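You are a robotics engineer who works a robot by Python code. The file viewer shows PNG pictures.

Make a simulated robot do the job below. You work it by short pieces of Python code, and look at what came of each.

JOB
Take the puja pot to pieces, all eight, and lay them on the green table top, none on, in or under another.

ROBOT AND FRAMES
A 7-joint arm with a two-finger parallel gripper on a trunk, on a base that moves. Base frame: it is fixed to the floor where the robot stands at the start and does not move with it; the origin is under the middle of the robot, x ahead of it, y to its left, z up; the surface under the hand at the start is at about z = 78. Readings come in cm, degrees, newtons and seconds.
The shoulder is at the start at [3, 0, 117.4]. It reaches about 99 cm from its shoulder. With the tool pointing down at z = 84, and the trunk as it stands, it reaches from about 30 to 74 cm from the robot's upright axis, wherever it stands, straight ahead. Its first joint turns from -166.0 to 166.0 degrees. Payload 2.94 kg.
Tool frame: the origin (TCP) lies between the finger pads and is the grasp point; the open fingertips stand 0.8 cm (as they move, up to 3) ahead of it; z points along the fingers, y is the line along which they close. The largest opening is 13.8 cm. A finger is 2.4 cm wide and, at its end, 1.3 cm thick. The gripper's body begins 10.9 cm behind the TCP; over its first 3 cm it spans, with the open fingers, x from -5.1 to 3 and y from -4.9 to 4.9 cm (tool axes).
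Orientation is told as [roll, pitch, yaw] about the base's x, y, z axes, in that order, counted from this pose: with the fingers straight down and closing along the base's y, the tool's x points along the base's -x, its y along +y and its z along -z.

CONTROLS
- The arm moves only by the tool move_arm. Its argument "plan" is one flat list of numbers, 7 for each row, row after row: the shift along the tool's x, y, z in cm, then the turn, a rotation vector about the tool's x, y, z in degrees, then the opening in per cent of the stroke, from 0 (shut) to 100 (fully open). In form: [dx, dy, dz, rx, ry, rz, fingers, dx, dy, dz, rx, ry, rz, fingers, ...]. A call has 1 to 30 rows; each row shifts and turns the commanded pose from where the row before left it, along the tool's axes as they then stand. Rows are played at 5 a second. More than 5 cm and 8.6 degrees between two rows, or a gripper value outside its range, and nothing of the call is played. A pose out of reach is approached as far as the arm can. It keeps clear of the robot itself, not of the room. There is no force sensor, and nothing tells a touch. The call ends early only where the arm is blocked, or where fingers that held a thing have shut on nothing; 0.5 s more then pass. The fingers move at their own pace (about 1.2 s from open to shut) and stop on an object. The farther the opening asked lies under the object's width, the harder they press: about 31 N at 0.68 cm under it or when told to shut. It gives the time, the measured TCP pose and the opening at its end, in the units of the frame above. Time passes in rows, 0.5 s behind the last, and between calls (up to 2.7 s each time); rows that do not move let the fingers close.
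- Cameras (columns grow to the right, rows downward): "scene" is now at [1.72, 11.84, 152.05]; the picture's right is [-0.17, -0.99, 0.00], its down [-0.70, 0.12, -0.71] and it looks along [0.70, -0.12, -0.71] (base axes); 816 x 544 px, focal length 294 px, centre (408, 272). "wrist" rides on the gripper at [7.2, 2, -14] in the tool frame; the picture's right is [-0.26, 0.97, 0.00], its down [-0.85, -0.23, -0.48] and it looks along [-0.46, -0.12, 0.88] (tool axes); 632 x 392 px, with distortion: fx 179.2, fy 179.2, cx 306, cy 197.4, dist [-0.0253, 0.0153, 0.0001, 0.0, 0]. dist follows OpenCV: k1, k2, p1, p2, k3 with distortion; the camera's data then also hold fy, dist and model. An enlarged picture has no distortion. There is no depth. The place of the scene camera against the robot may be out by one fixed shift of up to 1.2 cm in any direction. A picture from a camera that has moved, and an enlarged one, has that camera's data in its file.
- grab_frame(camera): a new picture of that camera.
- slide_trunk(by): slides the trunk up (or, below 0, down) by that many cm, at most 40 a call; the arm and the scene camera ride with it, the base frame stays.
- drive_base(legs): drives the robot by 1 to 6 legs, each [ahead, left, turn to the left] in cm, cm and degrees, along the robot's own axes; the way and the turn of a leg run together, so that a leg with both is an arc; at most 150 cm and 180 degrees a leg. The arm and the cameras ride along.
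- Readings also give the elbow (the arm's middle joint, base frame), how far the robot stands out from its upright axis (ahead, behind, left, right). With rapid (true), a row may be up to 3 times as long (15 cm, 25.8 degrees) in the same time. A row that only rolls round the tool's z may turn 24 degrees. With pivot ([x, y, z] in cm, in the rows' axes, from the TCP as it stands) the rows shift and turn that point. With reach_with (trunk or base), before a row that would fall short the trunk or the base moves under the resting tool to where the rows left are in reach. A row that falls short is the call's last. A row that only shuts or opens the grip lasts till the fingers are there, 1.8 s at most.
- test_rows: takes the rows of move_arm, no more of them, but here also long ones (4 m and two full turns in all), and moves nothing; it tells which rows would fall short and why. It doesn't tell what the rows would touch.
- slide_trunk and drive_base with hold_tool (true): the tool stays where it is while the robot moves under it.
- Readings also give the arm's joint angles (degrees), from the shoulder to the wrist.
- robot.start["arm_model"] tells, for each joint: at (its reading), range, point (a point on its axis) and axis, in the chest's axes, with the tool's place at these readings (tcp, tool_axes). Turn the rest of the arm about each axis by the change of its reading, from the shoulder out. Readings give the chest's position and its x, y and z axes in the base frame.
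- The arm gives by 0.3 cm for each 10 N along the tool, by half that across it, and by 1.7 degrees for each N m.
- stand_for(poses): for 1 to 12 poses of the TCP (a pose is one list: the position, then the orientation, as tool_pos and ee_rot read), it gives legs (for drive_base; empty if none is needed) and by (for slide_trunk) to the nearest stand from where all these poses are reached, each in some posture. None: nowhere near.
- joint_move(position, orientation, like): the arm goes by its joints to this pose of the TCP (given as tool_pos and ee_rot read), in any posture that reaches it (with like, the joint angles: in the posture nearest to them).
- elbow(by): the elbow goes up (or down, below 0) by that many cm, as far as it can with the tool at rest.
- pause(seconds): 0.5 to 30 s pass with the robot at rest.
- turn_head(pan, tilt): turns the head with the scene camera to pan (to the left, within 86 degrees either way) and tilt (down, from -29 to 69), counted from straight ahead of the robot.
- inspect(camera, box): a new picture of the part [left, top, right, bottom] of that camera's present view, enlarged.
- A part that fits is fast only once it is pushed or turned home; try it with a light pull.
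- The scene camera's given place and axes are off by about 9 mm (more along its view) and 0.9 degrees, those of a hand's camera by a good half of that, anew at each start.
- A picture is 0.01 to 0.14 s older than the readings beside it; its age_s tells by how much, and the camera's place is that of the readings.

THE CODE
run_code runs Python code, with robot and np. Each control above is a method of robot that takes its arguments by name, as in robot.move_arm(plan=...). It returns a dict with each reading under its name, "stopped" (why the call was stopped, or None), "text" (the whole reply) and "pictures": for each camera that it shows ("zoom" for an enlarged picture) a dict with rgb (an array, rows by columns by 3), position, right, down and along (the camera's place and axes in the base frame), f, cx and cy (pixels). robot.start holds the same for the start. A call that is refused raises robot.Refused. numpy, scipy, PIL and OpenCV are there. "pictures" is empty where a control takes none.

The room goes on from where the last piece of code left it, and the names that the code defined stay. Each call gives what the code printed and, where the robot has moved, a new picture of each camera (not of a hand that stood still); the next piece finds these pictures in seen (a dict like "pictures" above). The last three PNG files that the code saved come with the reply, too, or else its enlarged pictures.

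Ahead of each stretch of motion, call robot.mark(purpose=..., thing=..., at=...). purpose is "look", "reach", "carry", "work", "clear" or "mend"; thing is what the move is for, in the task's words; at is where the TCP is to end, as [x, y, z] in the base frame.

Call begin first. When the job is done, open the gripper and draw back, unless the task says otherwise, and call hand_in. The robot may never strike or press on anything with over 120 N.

Request:
begin()

```text
The code runs in /workdir/runs/start0.
time: 0.0
tool_pos: [34.36, -21.91, 119.2]
ee_rot: [0.0, -0.1, 0.0]
grip_width: 13.81
joint angles: [8.4, 0.7, -26.8, 106.4, 0.3, 72.9, -35.2]
elbow: [5.99, -1.91, 153.28]
trunk travel left (down, up): [-39.4, 5.9]
robot x, y, heading: [0.02, 0.26, -0.1]
stands out: [39.5, 28.3, 28.3, 31.2]
chest position: [-0.01, 0.03, 117.45]
chest axes: [[1.0, 0.0, 0.0], [0.0, 1.0, 0.0], [0.0, 0.0, 1.0]]
head pan, tilt: [-9.6, 45.1]
at 0 s; pictures: scene, wrist
```

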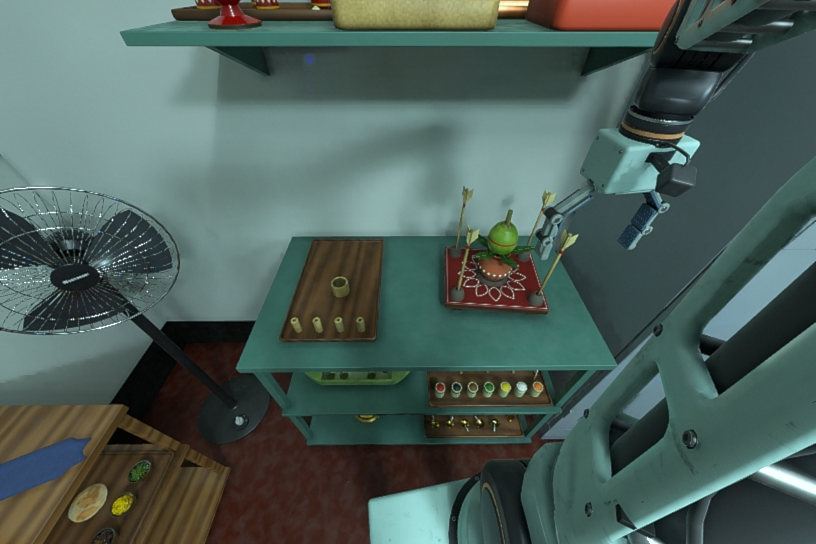

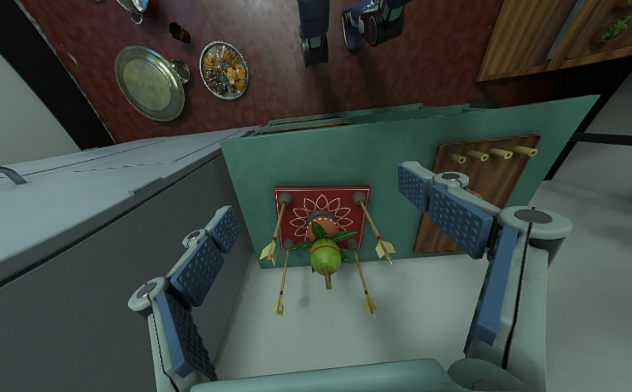

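```python
print(robot.start.keys())
for k,v in robot.start.items():
    if k not in ('pictures',): print(k, v)
for c,p in robot.start['pictures'].items():
    print(c,{k:v for k,v in p.items() if k!='rgb'})
from PIL import Image
def save(p,name): Image.fromarray(p['rgb']).save(name)
z1=robot.inspect(camera='scene',box=[425,175,595,325])['pictures']['zoom']
z2=robot.inspect(camera='wrist',box=[245,175,405,325])['pictures']['zoom']
z3=robot.inspect(camera='scene',box=[230,220,430,380])['pictures']['zoom']
for z in (z1,z2,z3): print({k:(v if k!='rgb' else v.shape) for k,v in z.items()})
```

```text
dict_keys(['stopped', 'text', 'time', 'tool_pos', 'ee_rot', 'grip_width', 'joint angles', 'elbow', 'trunk travel left (down, up)', 'robot x, y, heading', 'stands out', 'chest position', 'chest axes', 'head pan, tilt', 'pictures', 'arm_model'])
stopped None
text time: 0.0
tool_pos: [34.36, -21.91, 119.2]
ee_rot: [0.0, -0.1, 0.0]
grip_width: 13.81
joint angles: [8.4, 0.7, -26.8, 106.4, 0.3, 72.9, -35.2]
elbow: [5.99, -1.91, 153.28]
trunk travel left (down, up): [-39.4, 5.9]
robot x, y, heading: [0.02, 0.26, -0.1]
stands out: [39.5, 28.3, 28.3, 31.2]
chest position: [-0.01, 0.03, 117.45]
chest axes: [[1.0, 0.0, 0.0], [0.0, 1.0, 0.0], [0.0, 0.0, 1.0]]
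head pan, tilt: [-9.6, 45.1]
time 0.0
tool_pos [34.36, -21.91, 119.2]
ee_rot [0.0, -0.1, 0.0]
grip_width 13.81
joint angles [8.4, 0.7, -26.8, 106.4, 0.3, 72.9, -35.2]
elbow [5.99, -1.91, 153.28]
trunk travel left (down, up) [-39.4, 5.9]
robot x, y, heading [0.02, 0.26, -0.1]
stands out [39.5, 28.3, 28.3, 31.2]
chest position [-0.01, 0.03, 117.45]
chest axes [[1.0, 0.0, 0.0], [0.0, 1.0, 0.0], [0.0, 0.0, 1.0]]
head pan, tilt [-9.6, 45.1]
arm_model {'at': [8.37, 0.71, -26.78, 106.43, 0.34, 72.94, -35.24], 'range': [[-164.0, 164.0], [-84.0, 118.0], [-147.0, 147.0], [2.0, 147.0], [-164.0, 164.0], [-115.0, 115.0], [-172.0, 172.0]], 'point': [[3.0, 0.0, -14.0], [3.0, 0.0, 0.0], [3.13, -0.02, 10.8], [6.24, -2.03, 35.96], [15.81, -8.77, 35.94], [34.4, -21.9, 28.96], [34.4, -21.9, 21.96]], 'axis': [[0.0, 0.0, -1.0], [0.1455, 0.9894, 0.0], [0.0122, -0.0018, 0.9999], [0.5756, 0.8177, -0.0056], [0.7808, -0.5516, -0.2933], [0.577, 0.8167, 0.0001], [0.0, 0.0001, -1.0]], 'slides': [False, False, False, False, False, False, False], 'tcp': [34.4, -21.9, 1.76], 'tool_axes': [[-1.0, 0.0, 0.0], [0.0, 1.0, 0.0001], [0.0, 0.0001, -1.0]]}
scene {'position': array([  1.72,  11.84, 152.05]), 'right': array([-0.1676, -0.9859,  0.    ]), 'down': array([-0.6987,  0.1188, -0.7054]), 'along': array([ 0.6955, -0.1182, -0.7088]), 'f': 294.1, 'cx': 408.0, 'cy': 272.0, 'age_s': 0.085}
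wrist {'position': array([ 27.11, -20.03, 133.19]), 'right': array([2.624e-01, 9.650e-01, 7.000e-04]), 'down': array([ 0.8488, -0.2312,  0.4757]), 'along': array([ 0.4591, -0.1242, -0.8796]), 'f': 179.2, 'cx': 306.0, 'cy': 197.4, 'fy': 179.2, 'dist': array([-0.0253,  0.0153,  0.0001,  0.    ,  0.    ]), 'model': 'radial', 'age_s': 0.089}
{'position': array([  1.72,  11.84, 152.05]), 'right': array([-0.1676, -0.9859,  0.    ]), 'down': array([-0.6987,  0.1188, -0.7054]), 'along': array([ 0.6955, -0.1182, -0.7088]), 'f': 1066.7, 'cx': 38.1, 'cy': 351.8, 'age_s': 0.085, 'rgb': (544, 816, 3)}
{'position': array([ 27.11, -20.03, 133.19]), 'right': array([2.624e-01, 9.650e-01, 7.000e-04]), 'down': array([ 0.8488, -0.2312,  0.4757]), 'along': array([ 0.4591, -0.1242, -0.8796]), 'f': 460.8, 'cx': 266.5, 'cy': 57.8, 'age_s': 0.089, 'rgb': (389, 632, 3)}
{'position': array([  1.72,  11.84, 152.05]), 'right': array([-0.1676, -0.9859,  0.    ]), 'down': array([-0.6987,  0.1188, -0.7054]), 'along': array([ 0.6955, -0.1182, -0.7088]), 'f': 1000.0, 'cx': 673.2, 'cy': 176.8, 'age_s': 0.085, 'rgb': (544, 816, 3)}
at 0 s; pictures: 002_zoom.png, 003_zoom.png, 004_zoom.png
```

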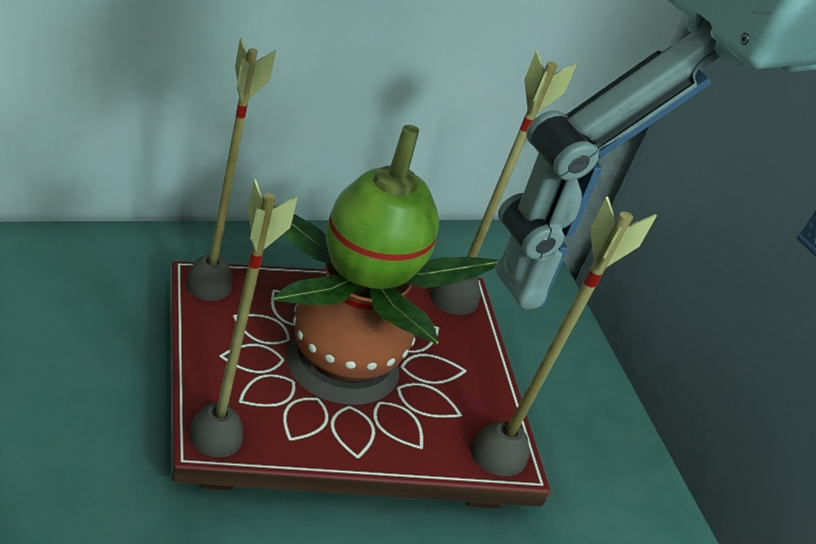

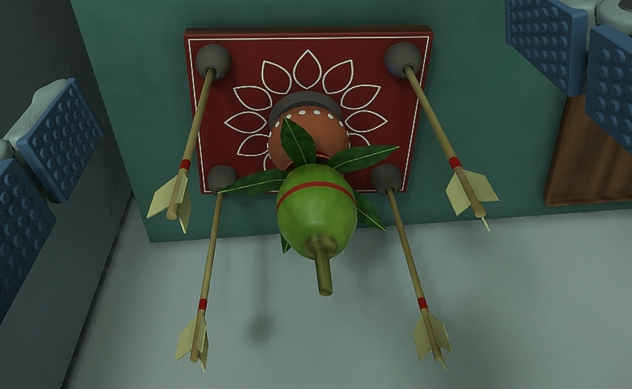

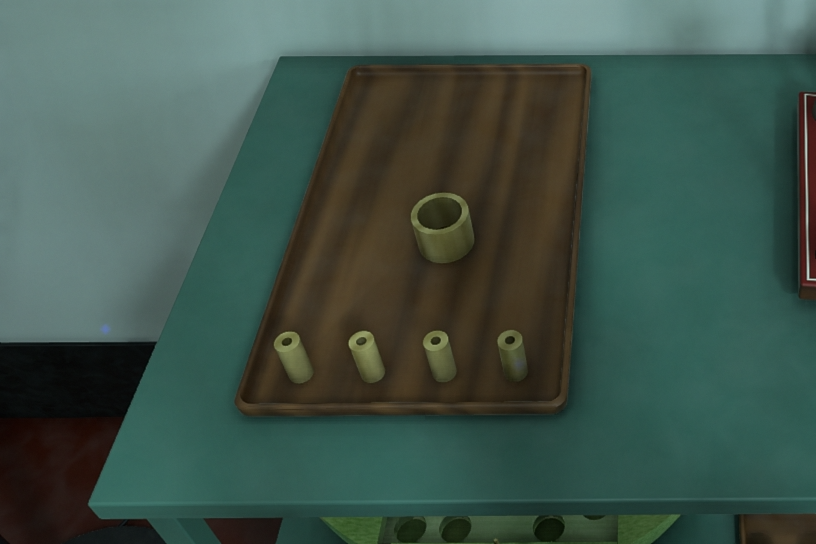

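```python
z1=robot.inspect(camera='scene',box=[465,225,535,295])['pictures']['zoom']
z2=robot.inspect(camera='wrist',box=[285,200,365,295])['pictures']['zoom']
z3=robot.inspect(camera='scene',box=[435,235,575,325])['pictures']['zoom']
for z in (z1,z2,z3): print({k:(v if k!='rgb' else v.shape) for k,v in z.items()})
```

```text
{'position': array([  1.72,  11.84, 152.05]), 'right': array([-0.1676, -0.9859,  0.    ]), 'down': array([-0.6987,  0.1188, -0.7054]), 'along': array([ 0.6955, -0.1182, -0.7088]), 'f': 2285.8, 'cx': -307.0, 'cy': 365.3, 'age_s': 0.085, 'rgb': (544, 816, 3)}
{'position': array([ 27.11, -20.03, 133.19]), 'right': array([2.624e-01, 9.650e-01, 7.000e-04]), 'down': array([ 0.8488, -0.2312,  0.4757]), 'along': array([ 0.4591, -0.1242, -0.8796]), 'f': 728.4, 'cx': 238.0, 'cy': -10.6, 'age_s': 0.089, 'rgb': (389, 632, 3)}
{'position': array([  1.72,  11.84, 152.05]), 'right': array([-0.1676, -0.9859,  0.    ]), 'down': array([-0.6987,  0.1188, -0.7054]), 'along': array([ 0.6955, -0.1182, -0.7088]), 'f': 1714.3, 'cx': -157.4, 'cy': 225.4, 'age_s': 0.085, 'rgb': (544, 816, 3)}
at 0 s; pictures: 005_zoom.png, 006_zoom.png, 007_zoom.png
```

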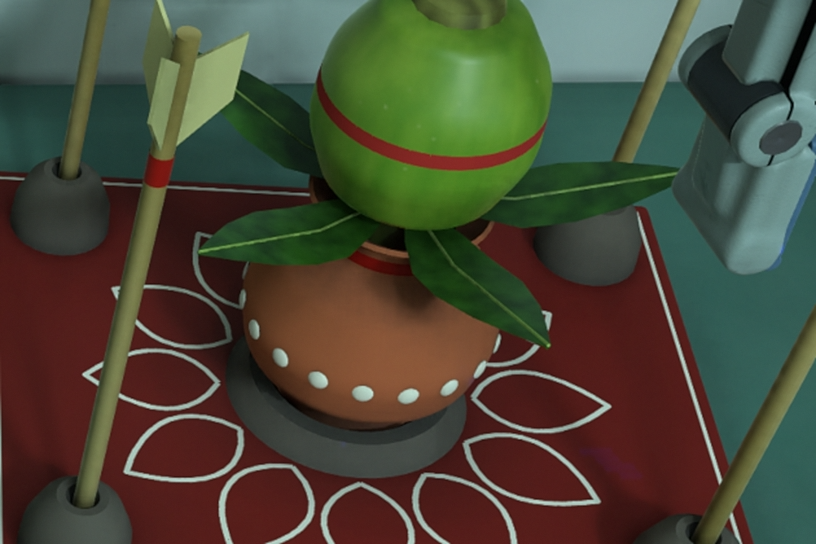

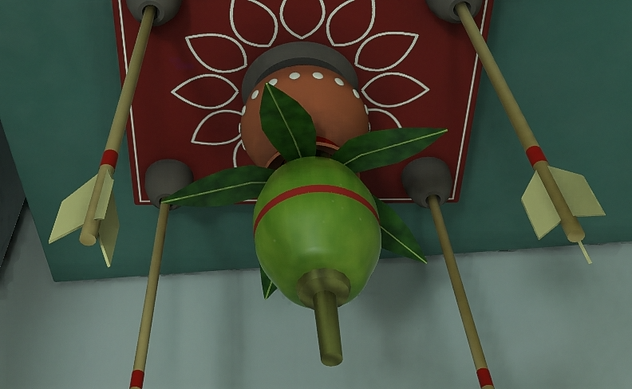

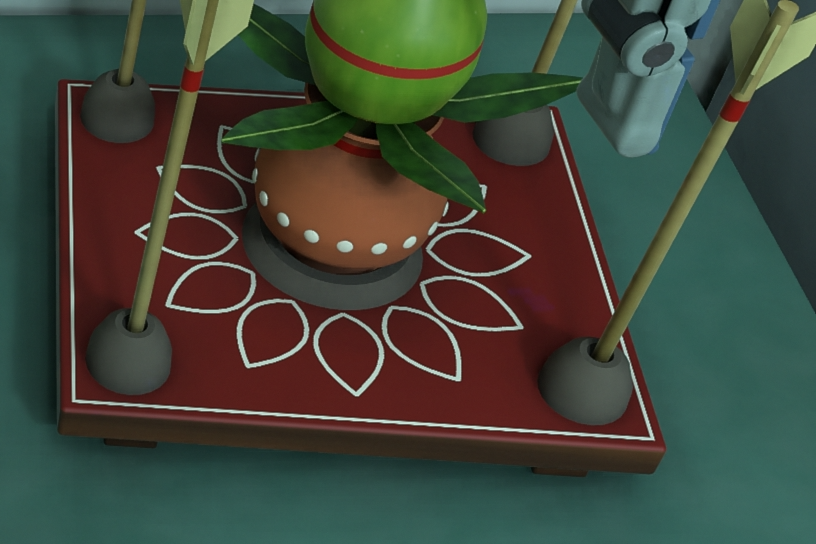

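```python
import cv2
from scipy.spatial.transform import Rotation as Rot
np.set_printoptions(precision=2,suppress=True)
def cam(pos,right,down,along,f,cx,cy): return dict(position=np.array(pos),right=np.array(right),down=np.array(down),along=np.array(along),f=f,cx=cx,cy=cy)
def like(p,f,cx,cy): return cam(p['position'],p['right'],p['down'],p['along'],f,cx,cy)
def ray(p,u,v):
    if 'dist' in p:
        K=np.array([[p['f'],0,p['cx']],[0,p.get('fy',p['f']),p['cy']],[0,0,1]])
        x,y=cv2.undistortPoints(np.array([[[u,v]]],float),K,np.array(p['dist'],float))[0,0]
    else: x=(u-p['cx'])/p['f']; y=(v-p['cy'])/p['f']
    d=p['along']+x*p['right']+y*p['down']
    return np.array(p['position'],float),d/np.linalg.norm(d)
def onz(p,u,v,z):
    o,d=ray(p,u,v); return o+d*(z-o[2])/d[2]
def tri(*obs):
    A=np.zeros((3,3));b=np.zeros(3);rs=[]
    for p,u,v in obs:
        o,d=ray(p,u,v);M=np.eye(3)-np.outer(d,d);A+=M;b+=M@o;rs.append((o,M))
    X=np.linalg.solve(A,b)
    return X,[round(float(np.linalg.norm(M@(X-o))),2) for o,M in rs]
def proj(p,X):
    d=np.array(X,float)-p['position'];z=d@p['along'];x=d@p['right']/z;y=d@p['down']/z
    if 'dist' in p:
        k1,k2,p1,p2,k3=p['dist'];r2=x*x+y*y;s=1+k1*r2+k2*r2*r2+k3*r2**3
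        x,y=x*s+2*p1*x*y+p2*(r2+2*x*x),y*s+p1*(r2+2*y*y)+2*p2*x*y
    return np.array([p['cx']+p['f']*x,p['cy']+p.get('fy',p['f'])*y]).T
S0=robot.start['pictures']['scene'];W0=robot.start['pictures']['wrist']
s2=like(S0,1066.7,38.1,351.8); w3=like(W0,460.8,266.5,57.8); s4=like(S0,1000,673.2,176.8)
pts={'NL top':((268,198),(480,213)),'NR top':((626,216),(172,215)),'FL top':((252,52),(440,362)),'FR top':((551,65),(195,360)),
'NL band':((256,261),(455,163)),'NR band':((593,280),(186,164)),'FL band':((242,111),(420,302)),'FR band':((526,125),(203,303)),
'NL hole':((221,413),(409,70)),'NR hole':((511,431),(211,73)),'FL hole':((214,261),(390,190)),
'stem top':((411,129),(326,292)),'board NL':((174,469),(432,32)),'board NR':((549,490),(184,34)),'board FL':((173,262),(408,192)),'board FR':((483,277),(202,194)),
'leafA':((275,298),(399,146)),'leafB':((438,343),(285,116)),'leafC':((498,262),(219,191))}
for k,(a,b) in pts.items(): print(k,*tri((s2,*a),(w3,*b)))
print('table NL',tri((S0,237,367),(W0,600,95)))
print('table NR',tri((S0,617,364),(W0,220,142)))
print('table FR',tri((s2,553,221),(w3,150,242)))
for k,uv in {'NL':(237,367),'NR':(617,364),'FL':(292,237),'FR':(550,236)}.items(): print(k,onz(S0,*uv,78))
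for k,uv in {'NL':(600,95),'NR':(220,142),'FR':(261,268)}.items(): print(k,onz(W0,*uv,78))
for k,uv in {'NL':(240,415),'NR':(566,413),'FL':(348,70),'FR':(591,68)}.items(): print('tray',k,onz(s4,*uv,78.5))
```

```text
NL top [ 54.52 -12.25 110.16] [0.22, 0.22]
NR top [ 46.44 -31.47 112.62] [0.44, 0.44]
FL top [ 71.54 -16.57 110.62] [0.09, 0.09]
FR top [ 62.63 -35.53 112.58] [0.07, 0.07]
NL band [ 54.48 -12.16 104.99] [0.32, 0.32]
NR band [ 47.22 -31.9  106.88] [0.57, 0.57]
FL band [ 71.92 -16.67 105.02] [0.04, 0.04]
FR band [ 63.06 -35.66 107.41] [0.02, 0.02]
NL hole [ 55.08 -11.69  89.11] [0.57, 0.57]
NR hole [ 49.26 -32.8   89.64] [0.8, 0.8]
FL hole [ 71.82 -16.1   89.86] [0.25, 0.25]
stem top [ 59.52 -24.14 110.71] [0.1, 0.1]
board NL [53.38 -7.76 84.98] [0.59, 0.59]
board NR [ 45.56 -35.16  86.25] [0.73, 0.73]
board FL [ 75.67 -13.56  87.  ] [0.34, 0.34]
board FR [ 66.58 -39.5   89.24] [0.43, 0.43]
leafA [ 57.06 -15.36  98.8 ] [0.34, 0.34]
leafB [ 50.35 -24.9   99.27] [0.55, 0.55]
leafC [ 57.8  -33.38  99.09] [0.33, 0.33]
table NL (array([45.58, 49.81, 80.39]), [0.41, 0.41])
table NR (array([ 29.91, -47.48,  80.41]), [1.03, 1.03])
table FR (array([ 70.9 , -47.89,  91.24]), [0.51, 0.51])
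NL [46.57 50.85 78.  ]
NR [ 30.23 -50.43  78.  ]
FL [101.83  42.24  78.  ]
FR [ 85.01 -60.58  78.  ]
NL [46.83 53.41 78.  ]
NR [ 30.77 -47.87  78.  ]
FR [ 85.28 -56.68  78.  ]
tray NL [52.19 40.12 78.5 ]
tray NR [47.8  13.15 78.5 ]
tray FL [97.47 33.87 78.5 ]
tray FR [93.1   6.01 78.5 ]
at 0 s; pictures: none, as the robot has not moved
```

```python
R0=np.array([[-1,0,0],[0,1,0],[0,0,-1.]])
def Rof(e): return Rot.from_euler('xyz',e,degrees=True).as_matrix()@R0
def eof(R): return Rot.from_matrix(R@R0.T).as_euler('xyz',degrees=True)
def draw(p,P,name,col=(255,0,255)):
    im=p['rgb'].copy()
    for X in P:
        u,v=proj(p,X); cv2.circle(im,(int(round(u*16)),int(round(v*16))),32,col,-1,cv2.LINE_AA,4)
    Image.fromarray(im).save(name)
st=robot.start
T=np.array(st['tool_pos']);R=Rof(st['ee_rot'])
P=[T+R@np.array([x,y,0.8]) for x in(-1.2,1.2) for y in(-6.9,6.9,-8.2,8.2)]
a=robot.inspect(camera='scene',box=[520,170,690,270])['pictures']['zoom'];draw(a,P,'a.png')
b=robot.inspect(camera='wrist',box=[170,120,470,300])['pictures']['zoom'];draw(b,P,'b.png')
c=robot.inspect(camera='scene',box=[100,0,400,120])['pictures']['zoom'];save(c,'c.png')
for z in (a,b,c): print(z['f'],z['cx'],z['cy'])
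ga,gb,gc=a,b,c
```

```text
1411.8 -537.6 521.6
373.5 286.5 168.2
800.0 837.8 739.8
at 0 s; pictures: a.png, b.png, c.png
```

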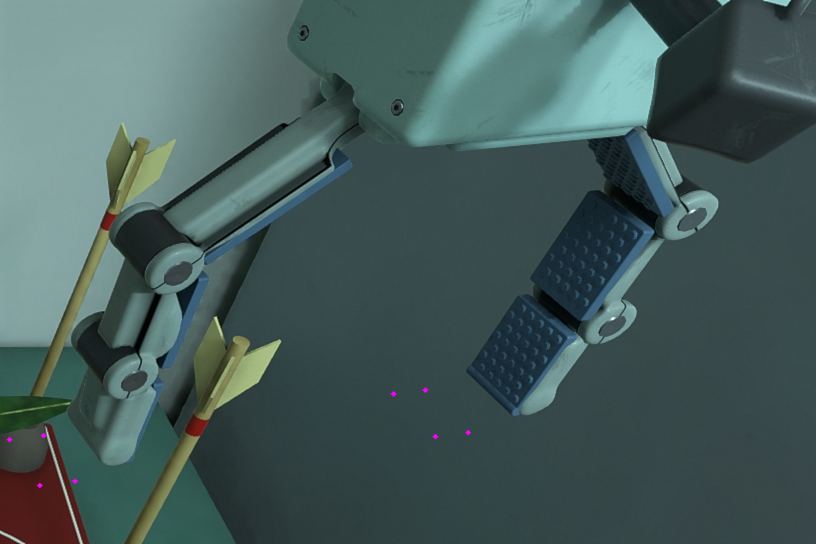

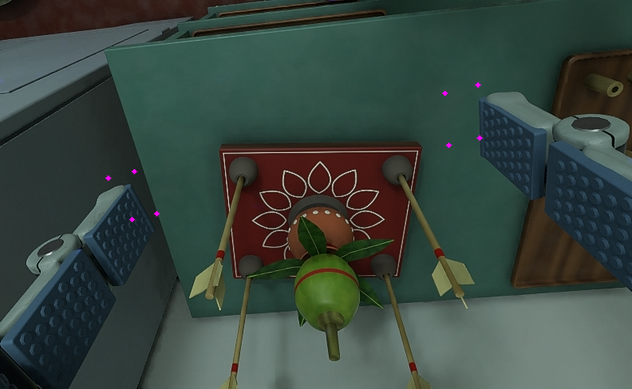

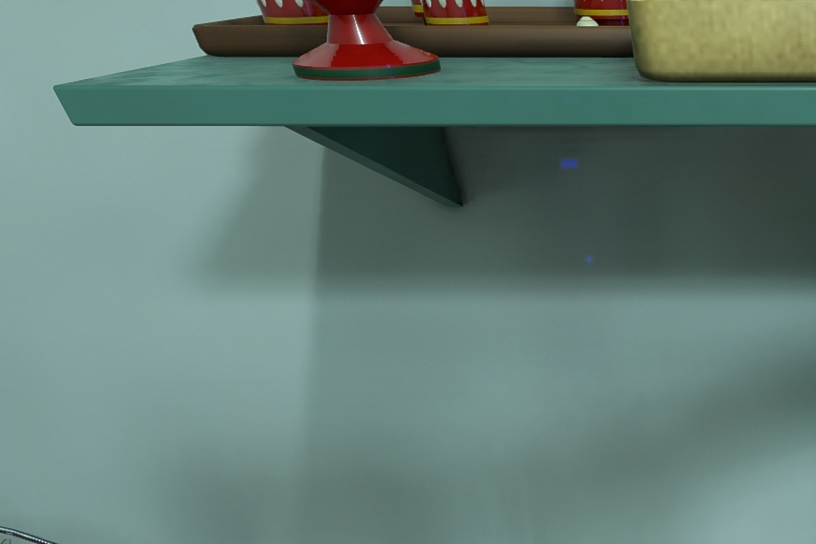

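```python
Z={}
def zoom(name,camera,box):
    z=robot.inspect(camera=camera,box=[int(round(b)) for b in box])['pictures']['zoom'];Z[name]=z;return z
def up(z,name,s=2):
    im=cv2.resize(z['rgb'],None,fx=s,fy=s,interpolation=cv2.INTER_CUBIC);Image.fromarray(im).save(name)
up(zoom('w0board','wrist',[262,180,382,255]),'a.png')
up(zoom('w0tray','wrist',[430,85,610,197]),'b.png')
up(zoom('w0right','wrist',[195,135,315,275]),'c.png')
for k in Z: print(k,Z[k]['f'],Z[k]['cx'],Z[k]['cy'],Z[k]['rgb'].shape)
```

```text
w0board 925.3 232.5 90.2 (389, 632, 3)
w0tray 616.4 -401.6 390.7 (389, 632, 3)
w0right 493.8 457.9 173.5 (389, 632, 3)
at 0 s; pictures: a.png, b.png, c.png
```

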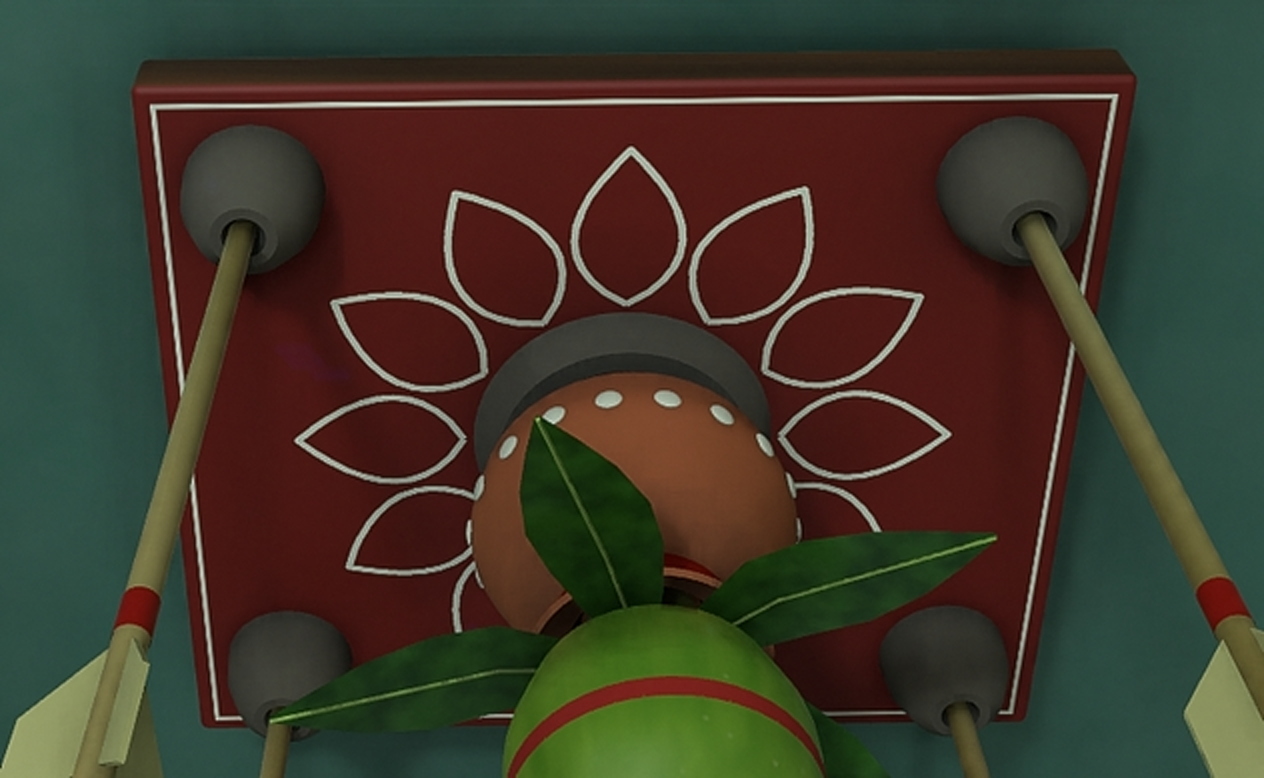

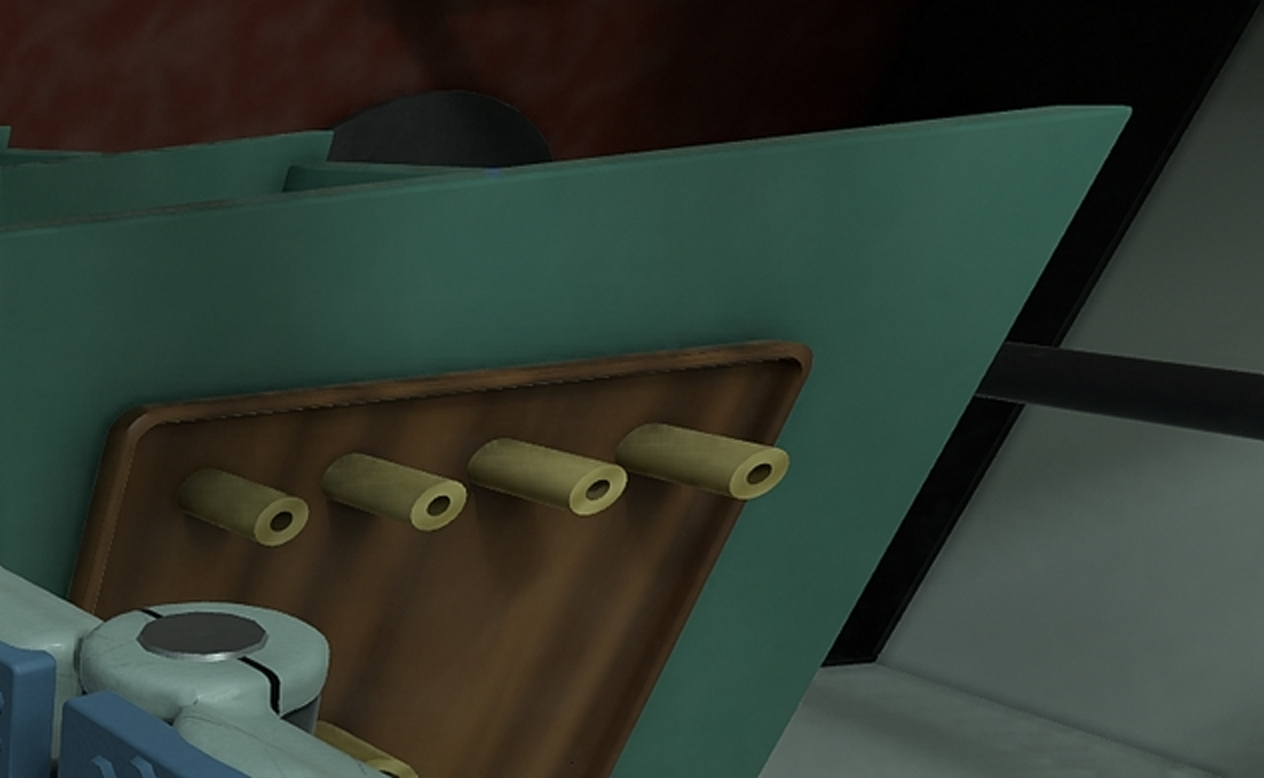

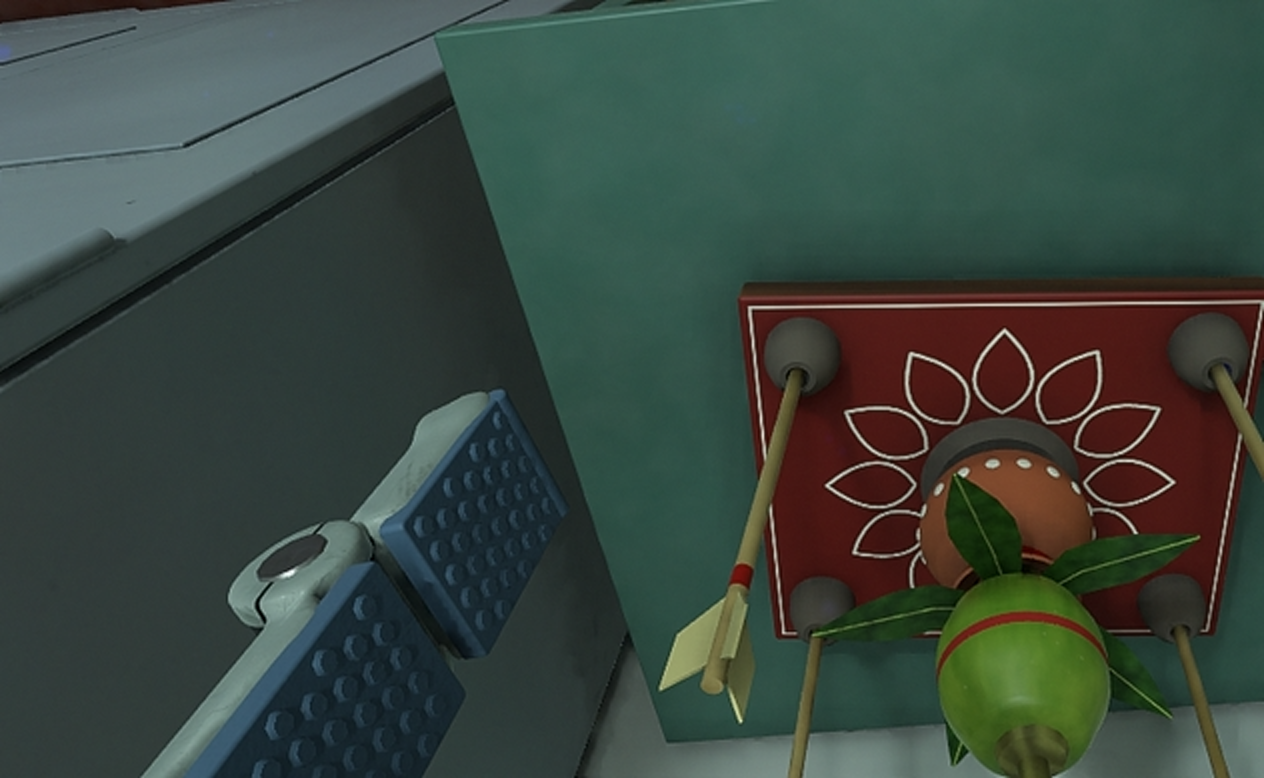

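```python
up(zoom('s0board','scene',[430,232,565,322]),'a.png',1.5)
up(zoom('s0tray','scene',[230,285,380,385]),'b.png',1.5)
up(zoom('s0right','scene',[500,225,650,380]),'c.png',1.5)
for k in Z: print(k,Z[k]['f'],Z[k]['cx'],Z[k]['cy'],Z[k]['rgb'].shape)
```

```text
w0board 925.3 232.5 90.2 (389, 632, 3)
w0tray 616.4 -401.6 390.7 (389, 632, 3)
w0right 493.8 457.9 173.5 (389, 632, 3)
s0board 1777.8 -133.0 241.8 (544, 816, 3)
s0tray 1600.1 968.3 -70.7 (544, 816, 3)
s0right 1032.3 -178.1 165.0 (544, 816, 3)
at 0 s; pictures: a.png, b.png, c.png
```

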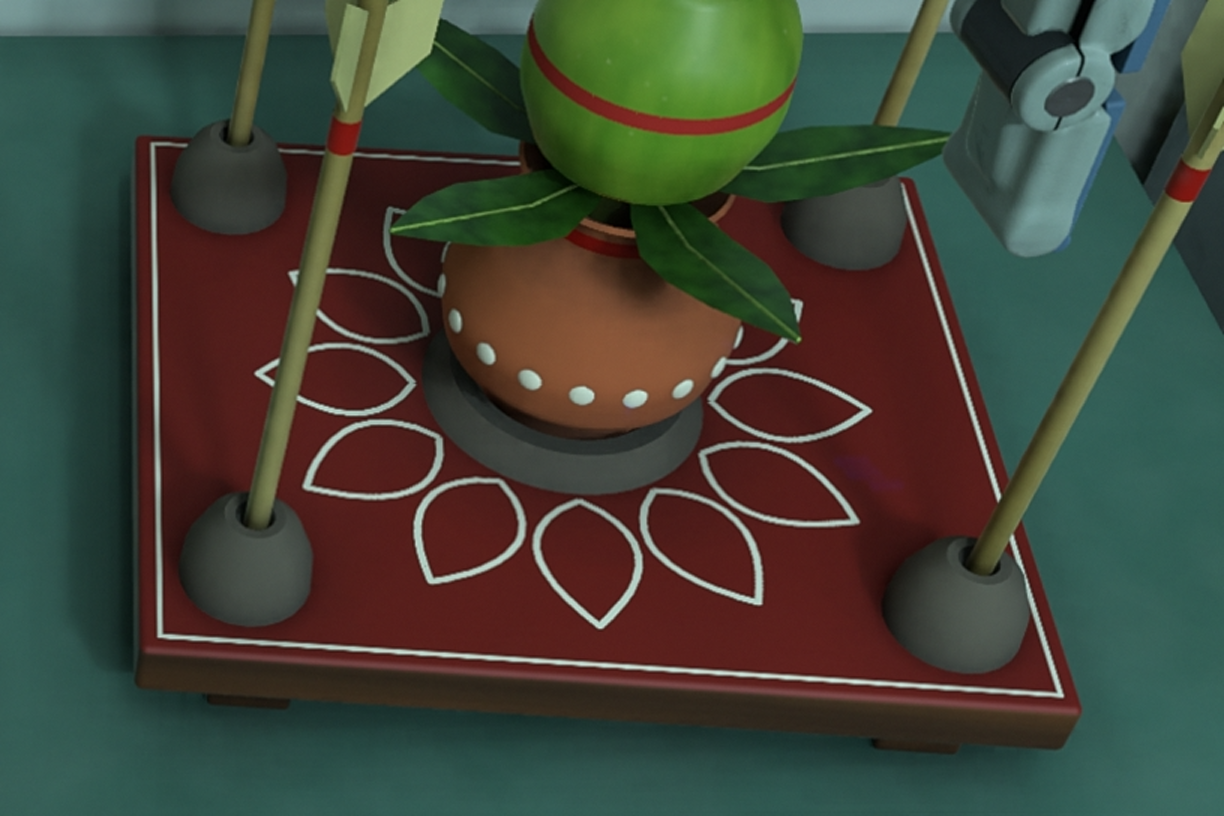

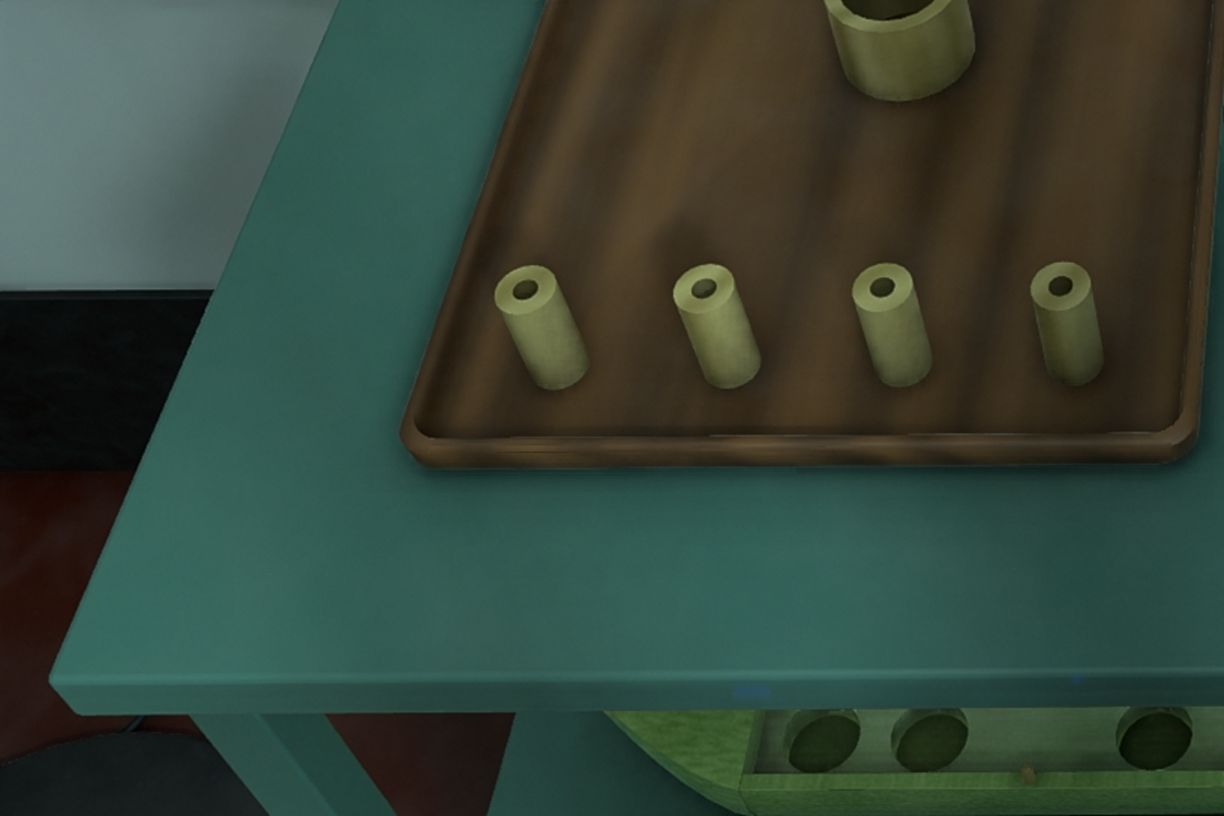

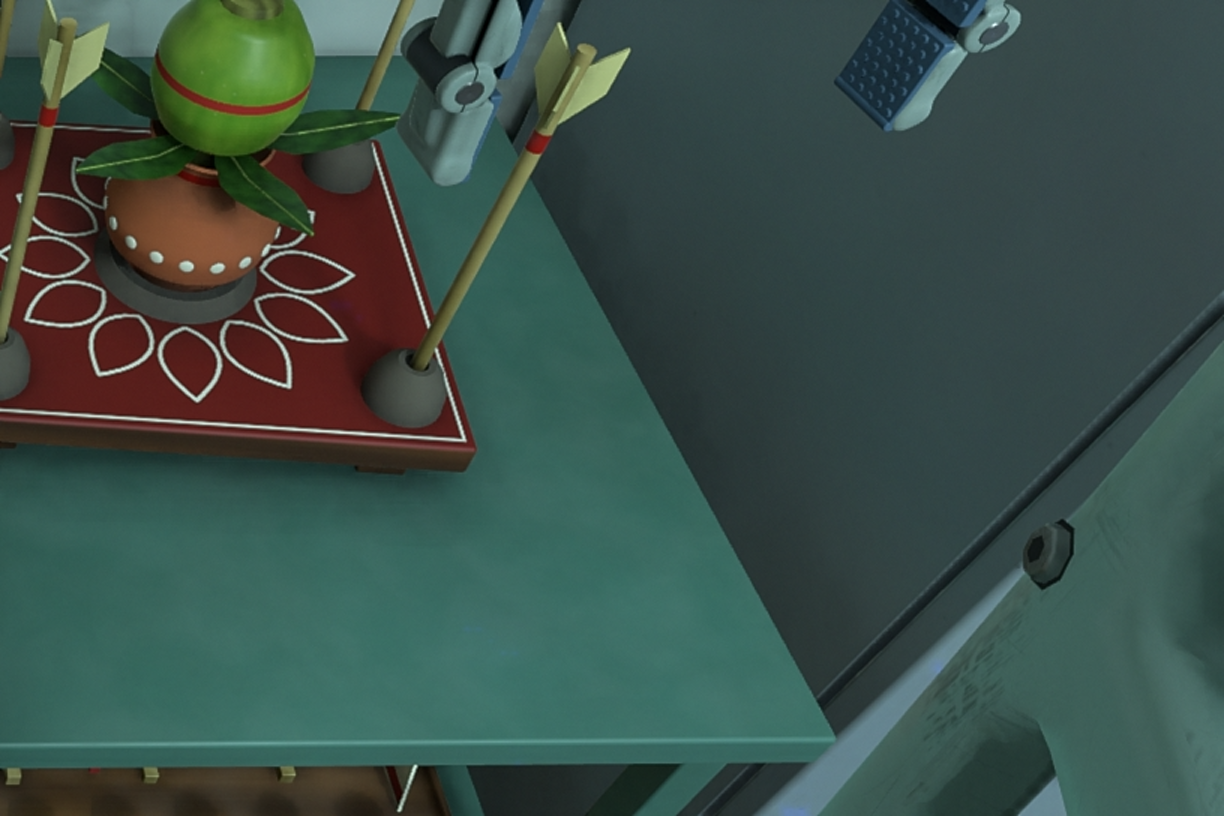

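```python
up(zoom('s0top','scene',[450,180,585,270]),'a.png',1.5)
up(zoom('w0top','wrist',[252,228,402,322]),'b.png',2)
up(zoom('w0fl','wrist',[380,150,500,262]),'c.png',2)
for k in Z: print(k,Z[k]['f'],Z[k]['cx'],Z[k]['cy'],Z[k]['rgb'].shape)
```

```text
w0board 925.3 232.5 90.2 (389, 632, 3)
w0tray 616.4 -401.6 390.7 (389, 632, 3)
w0right 493.8 457.9 173.5 (389, 632, 3)
s0board 1777.8 -133.0 241.8 (544, 816, 3)
s0tray 1600.1 968.3 -70.7 (544, 816, 3)
s0right 1032.3 -178.1 165.0 (544, 816, 3)
s0top 1777.8 -253.9 556.1 (544, 816, 3)
w0top 732.3 229.1 -125.1 (389, 632, 3)
w0fl 616.9 -148.8 164.8 (389, 632, 3)
at 0 s; pictures: a.png, b.png, c.png
```

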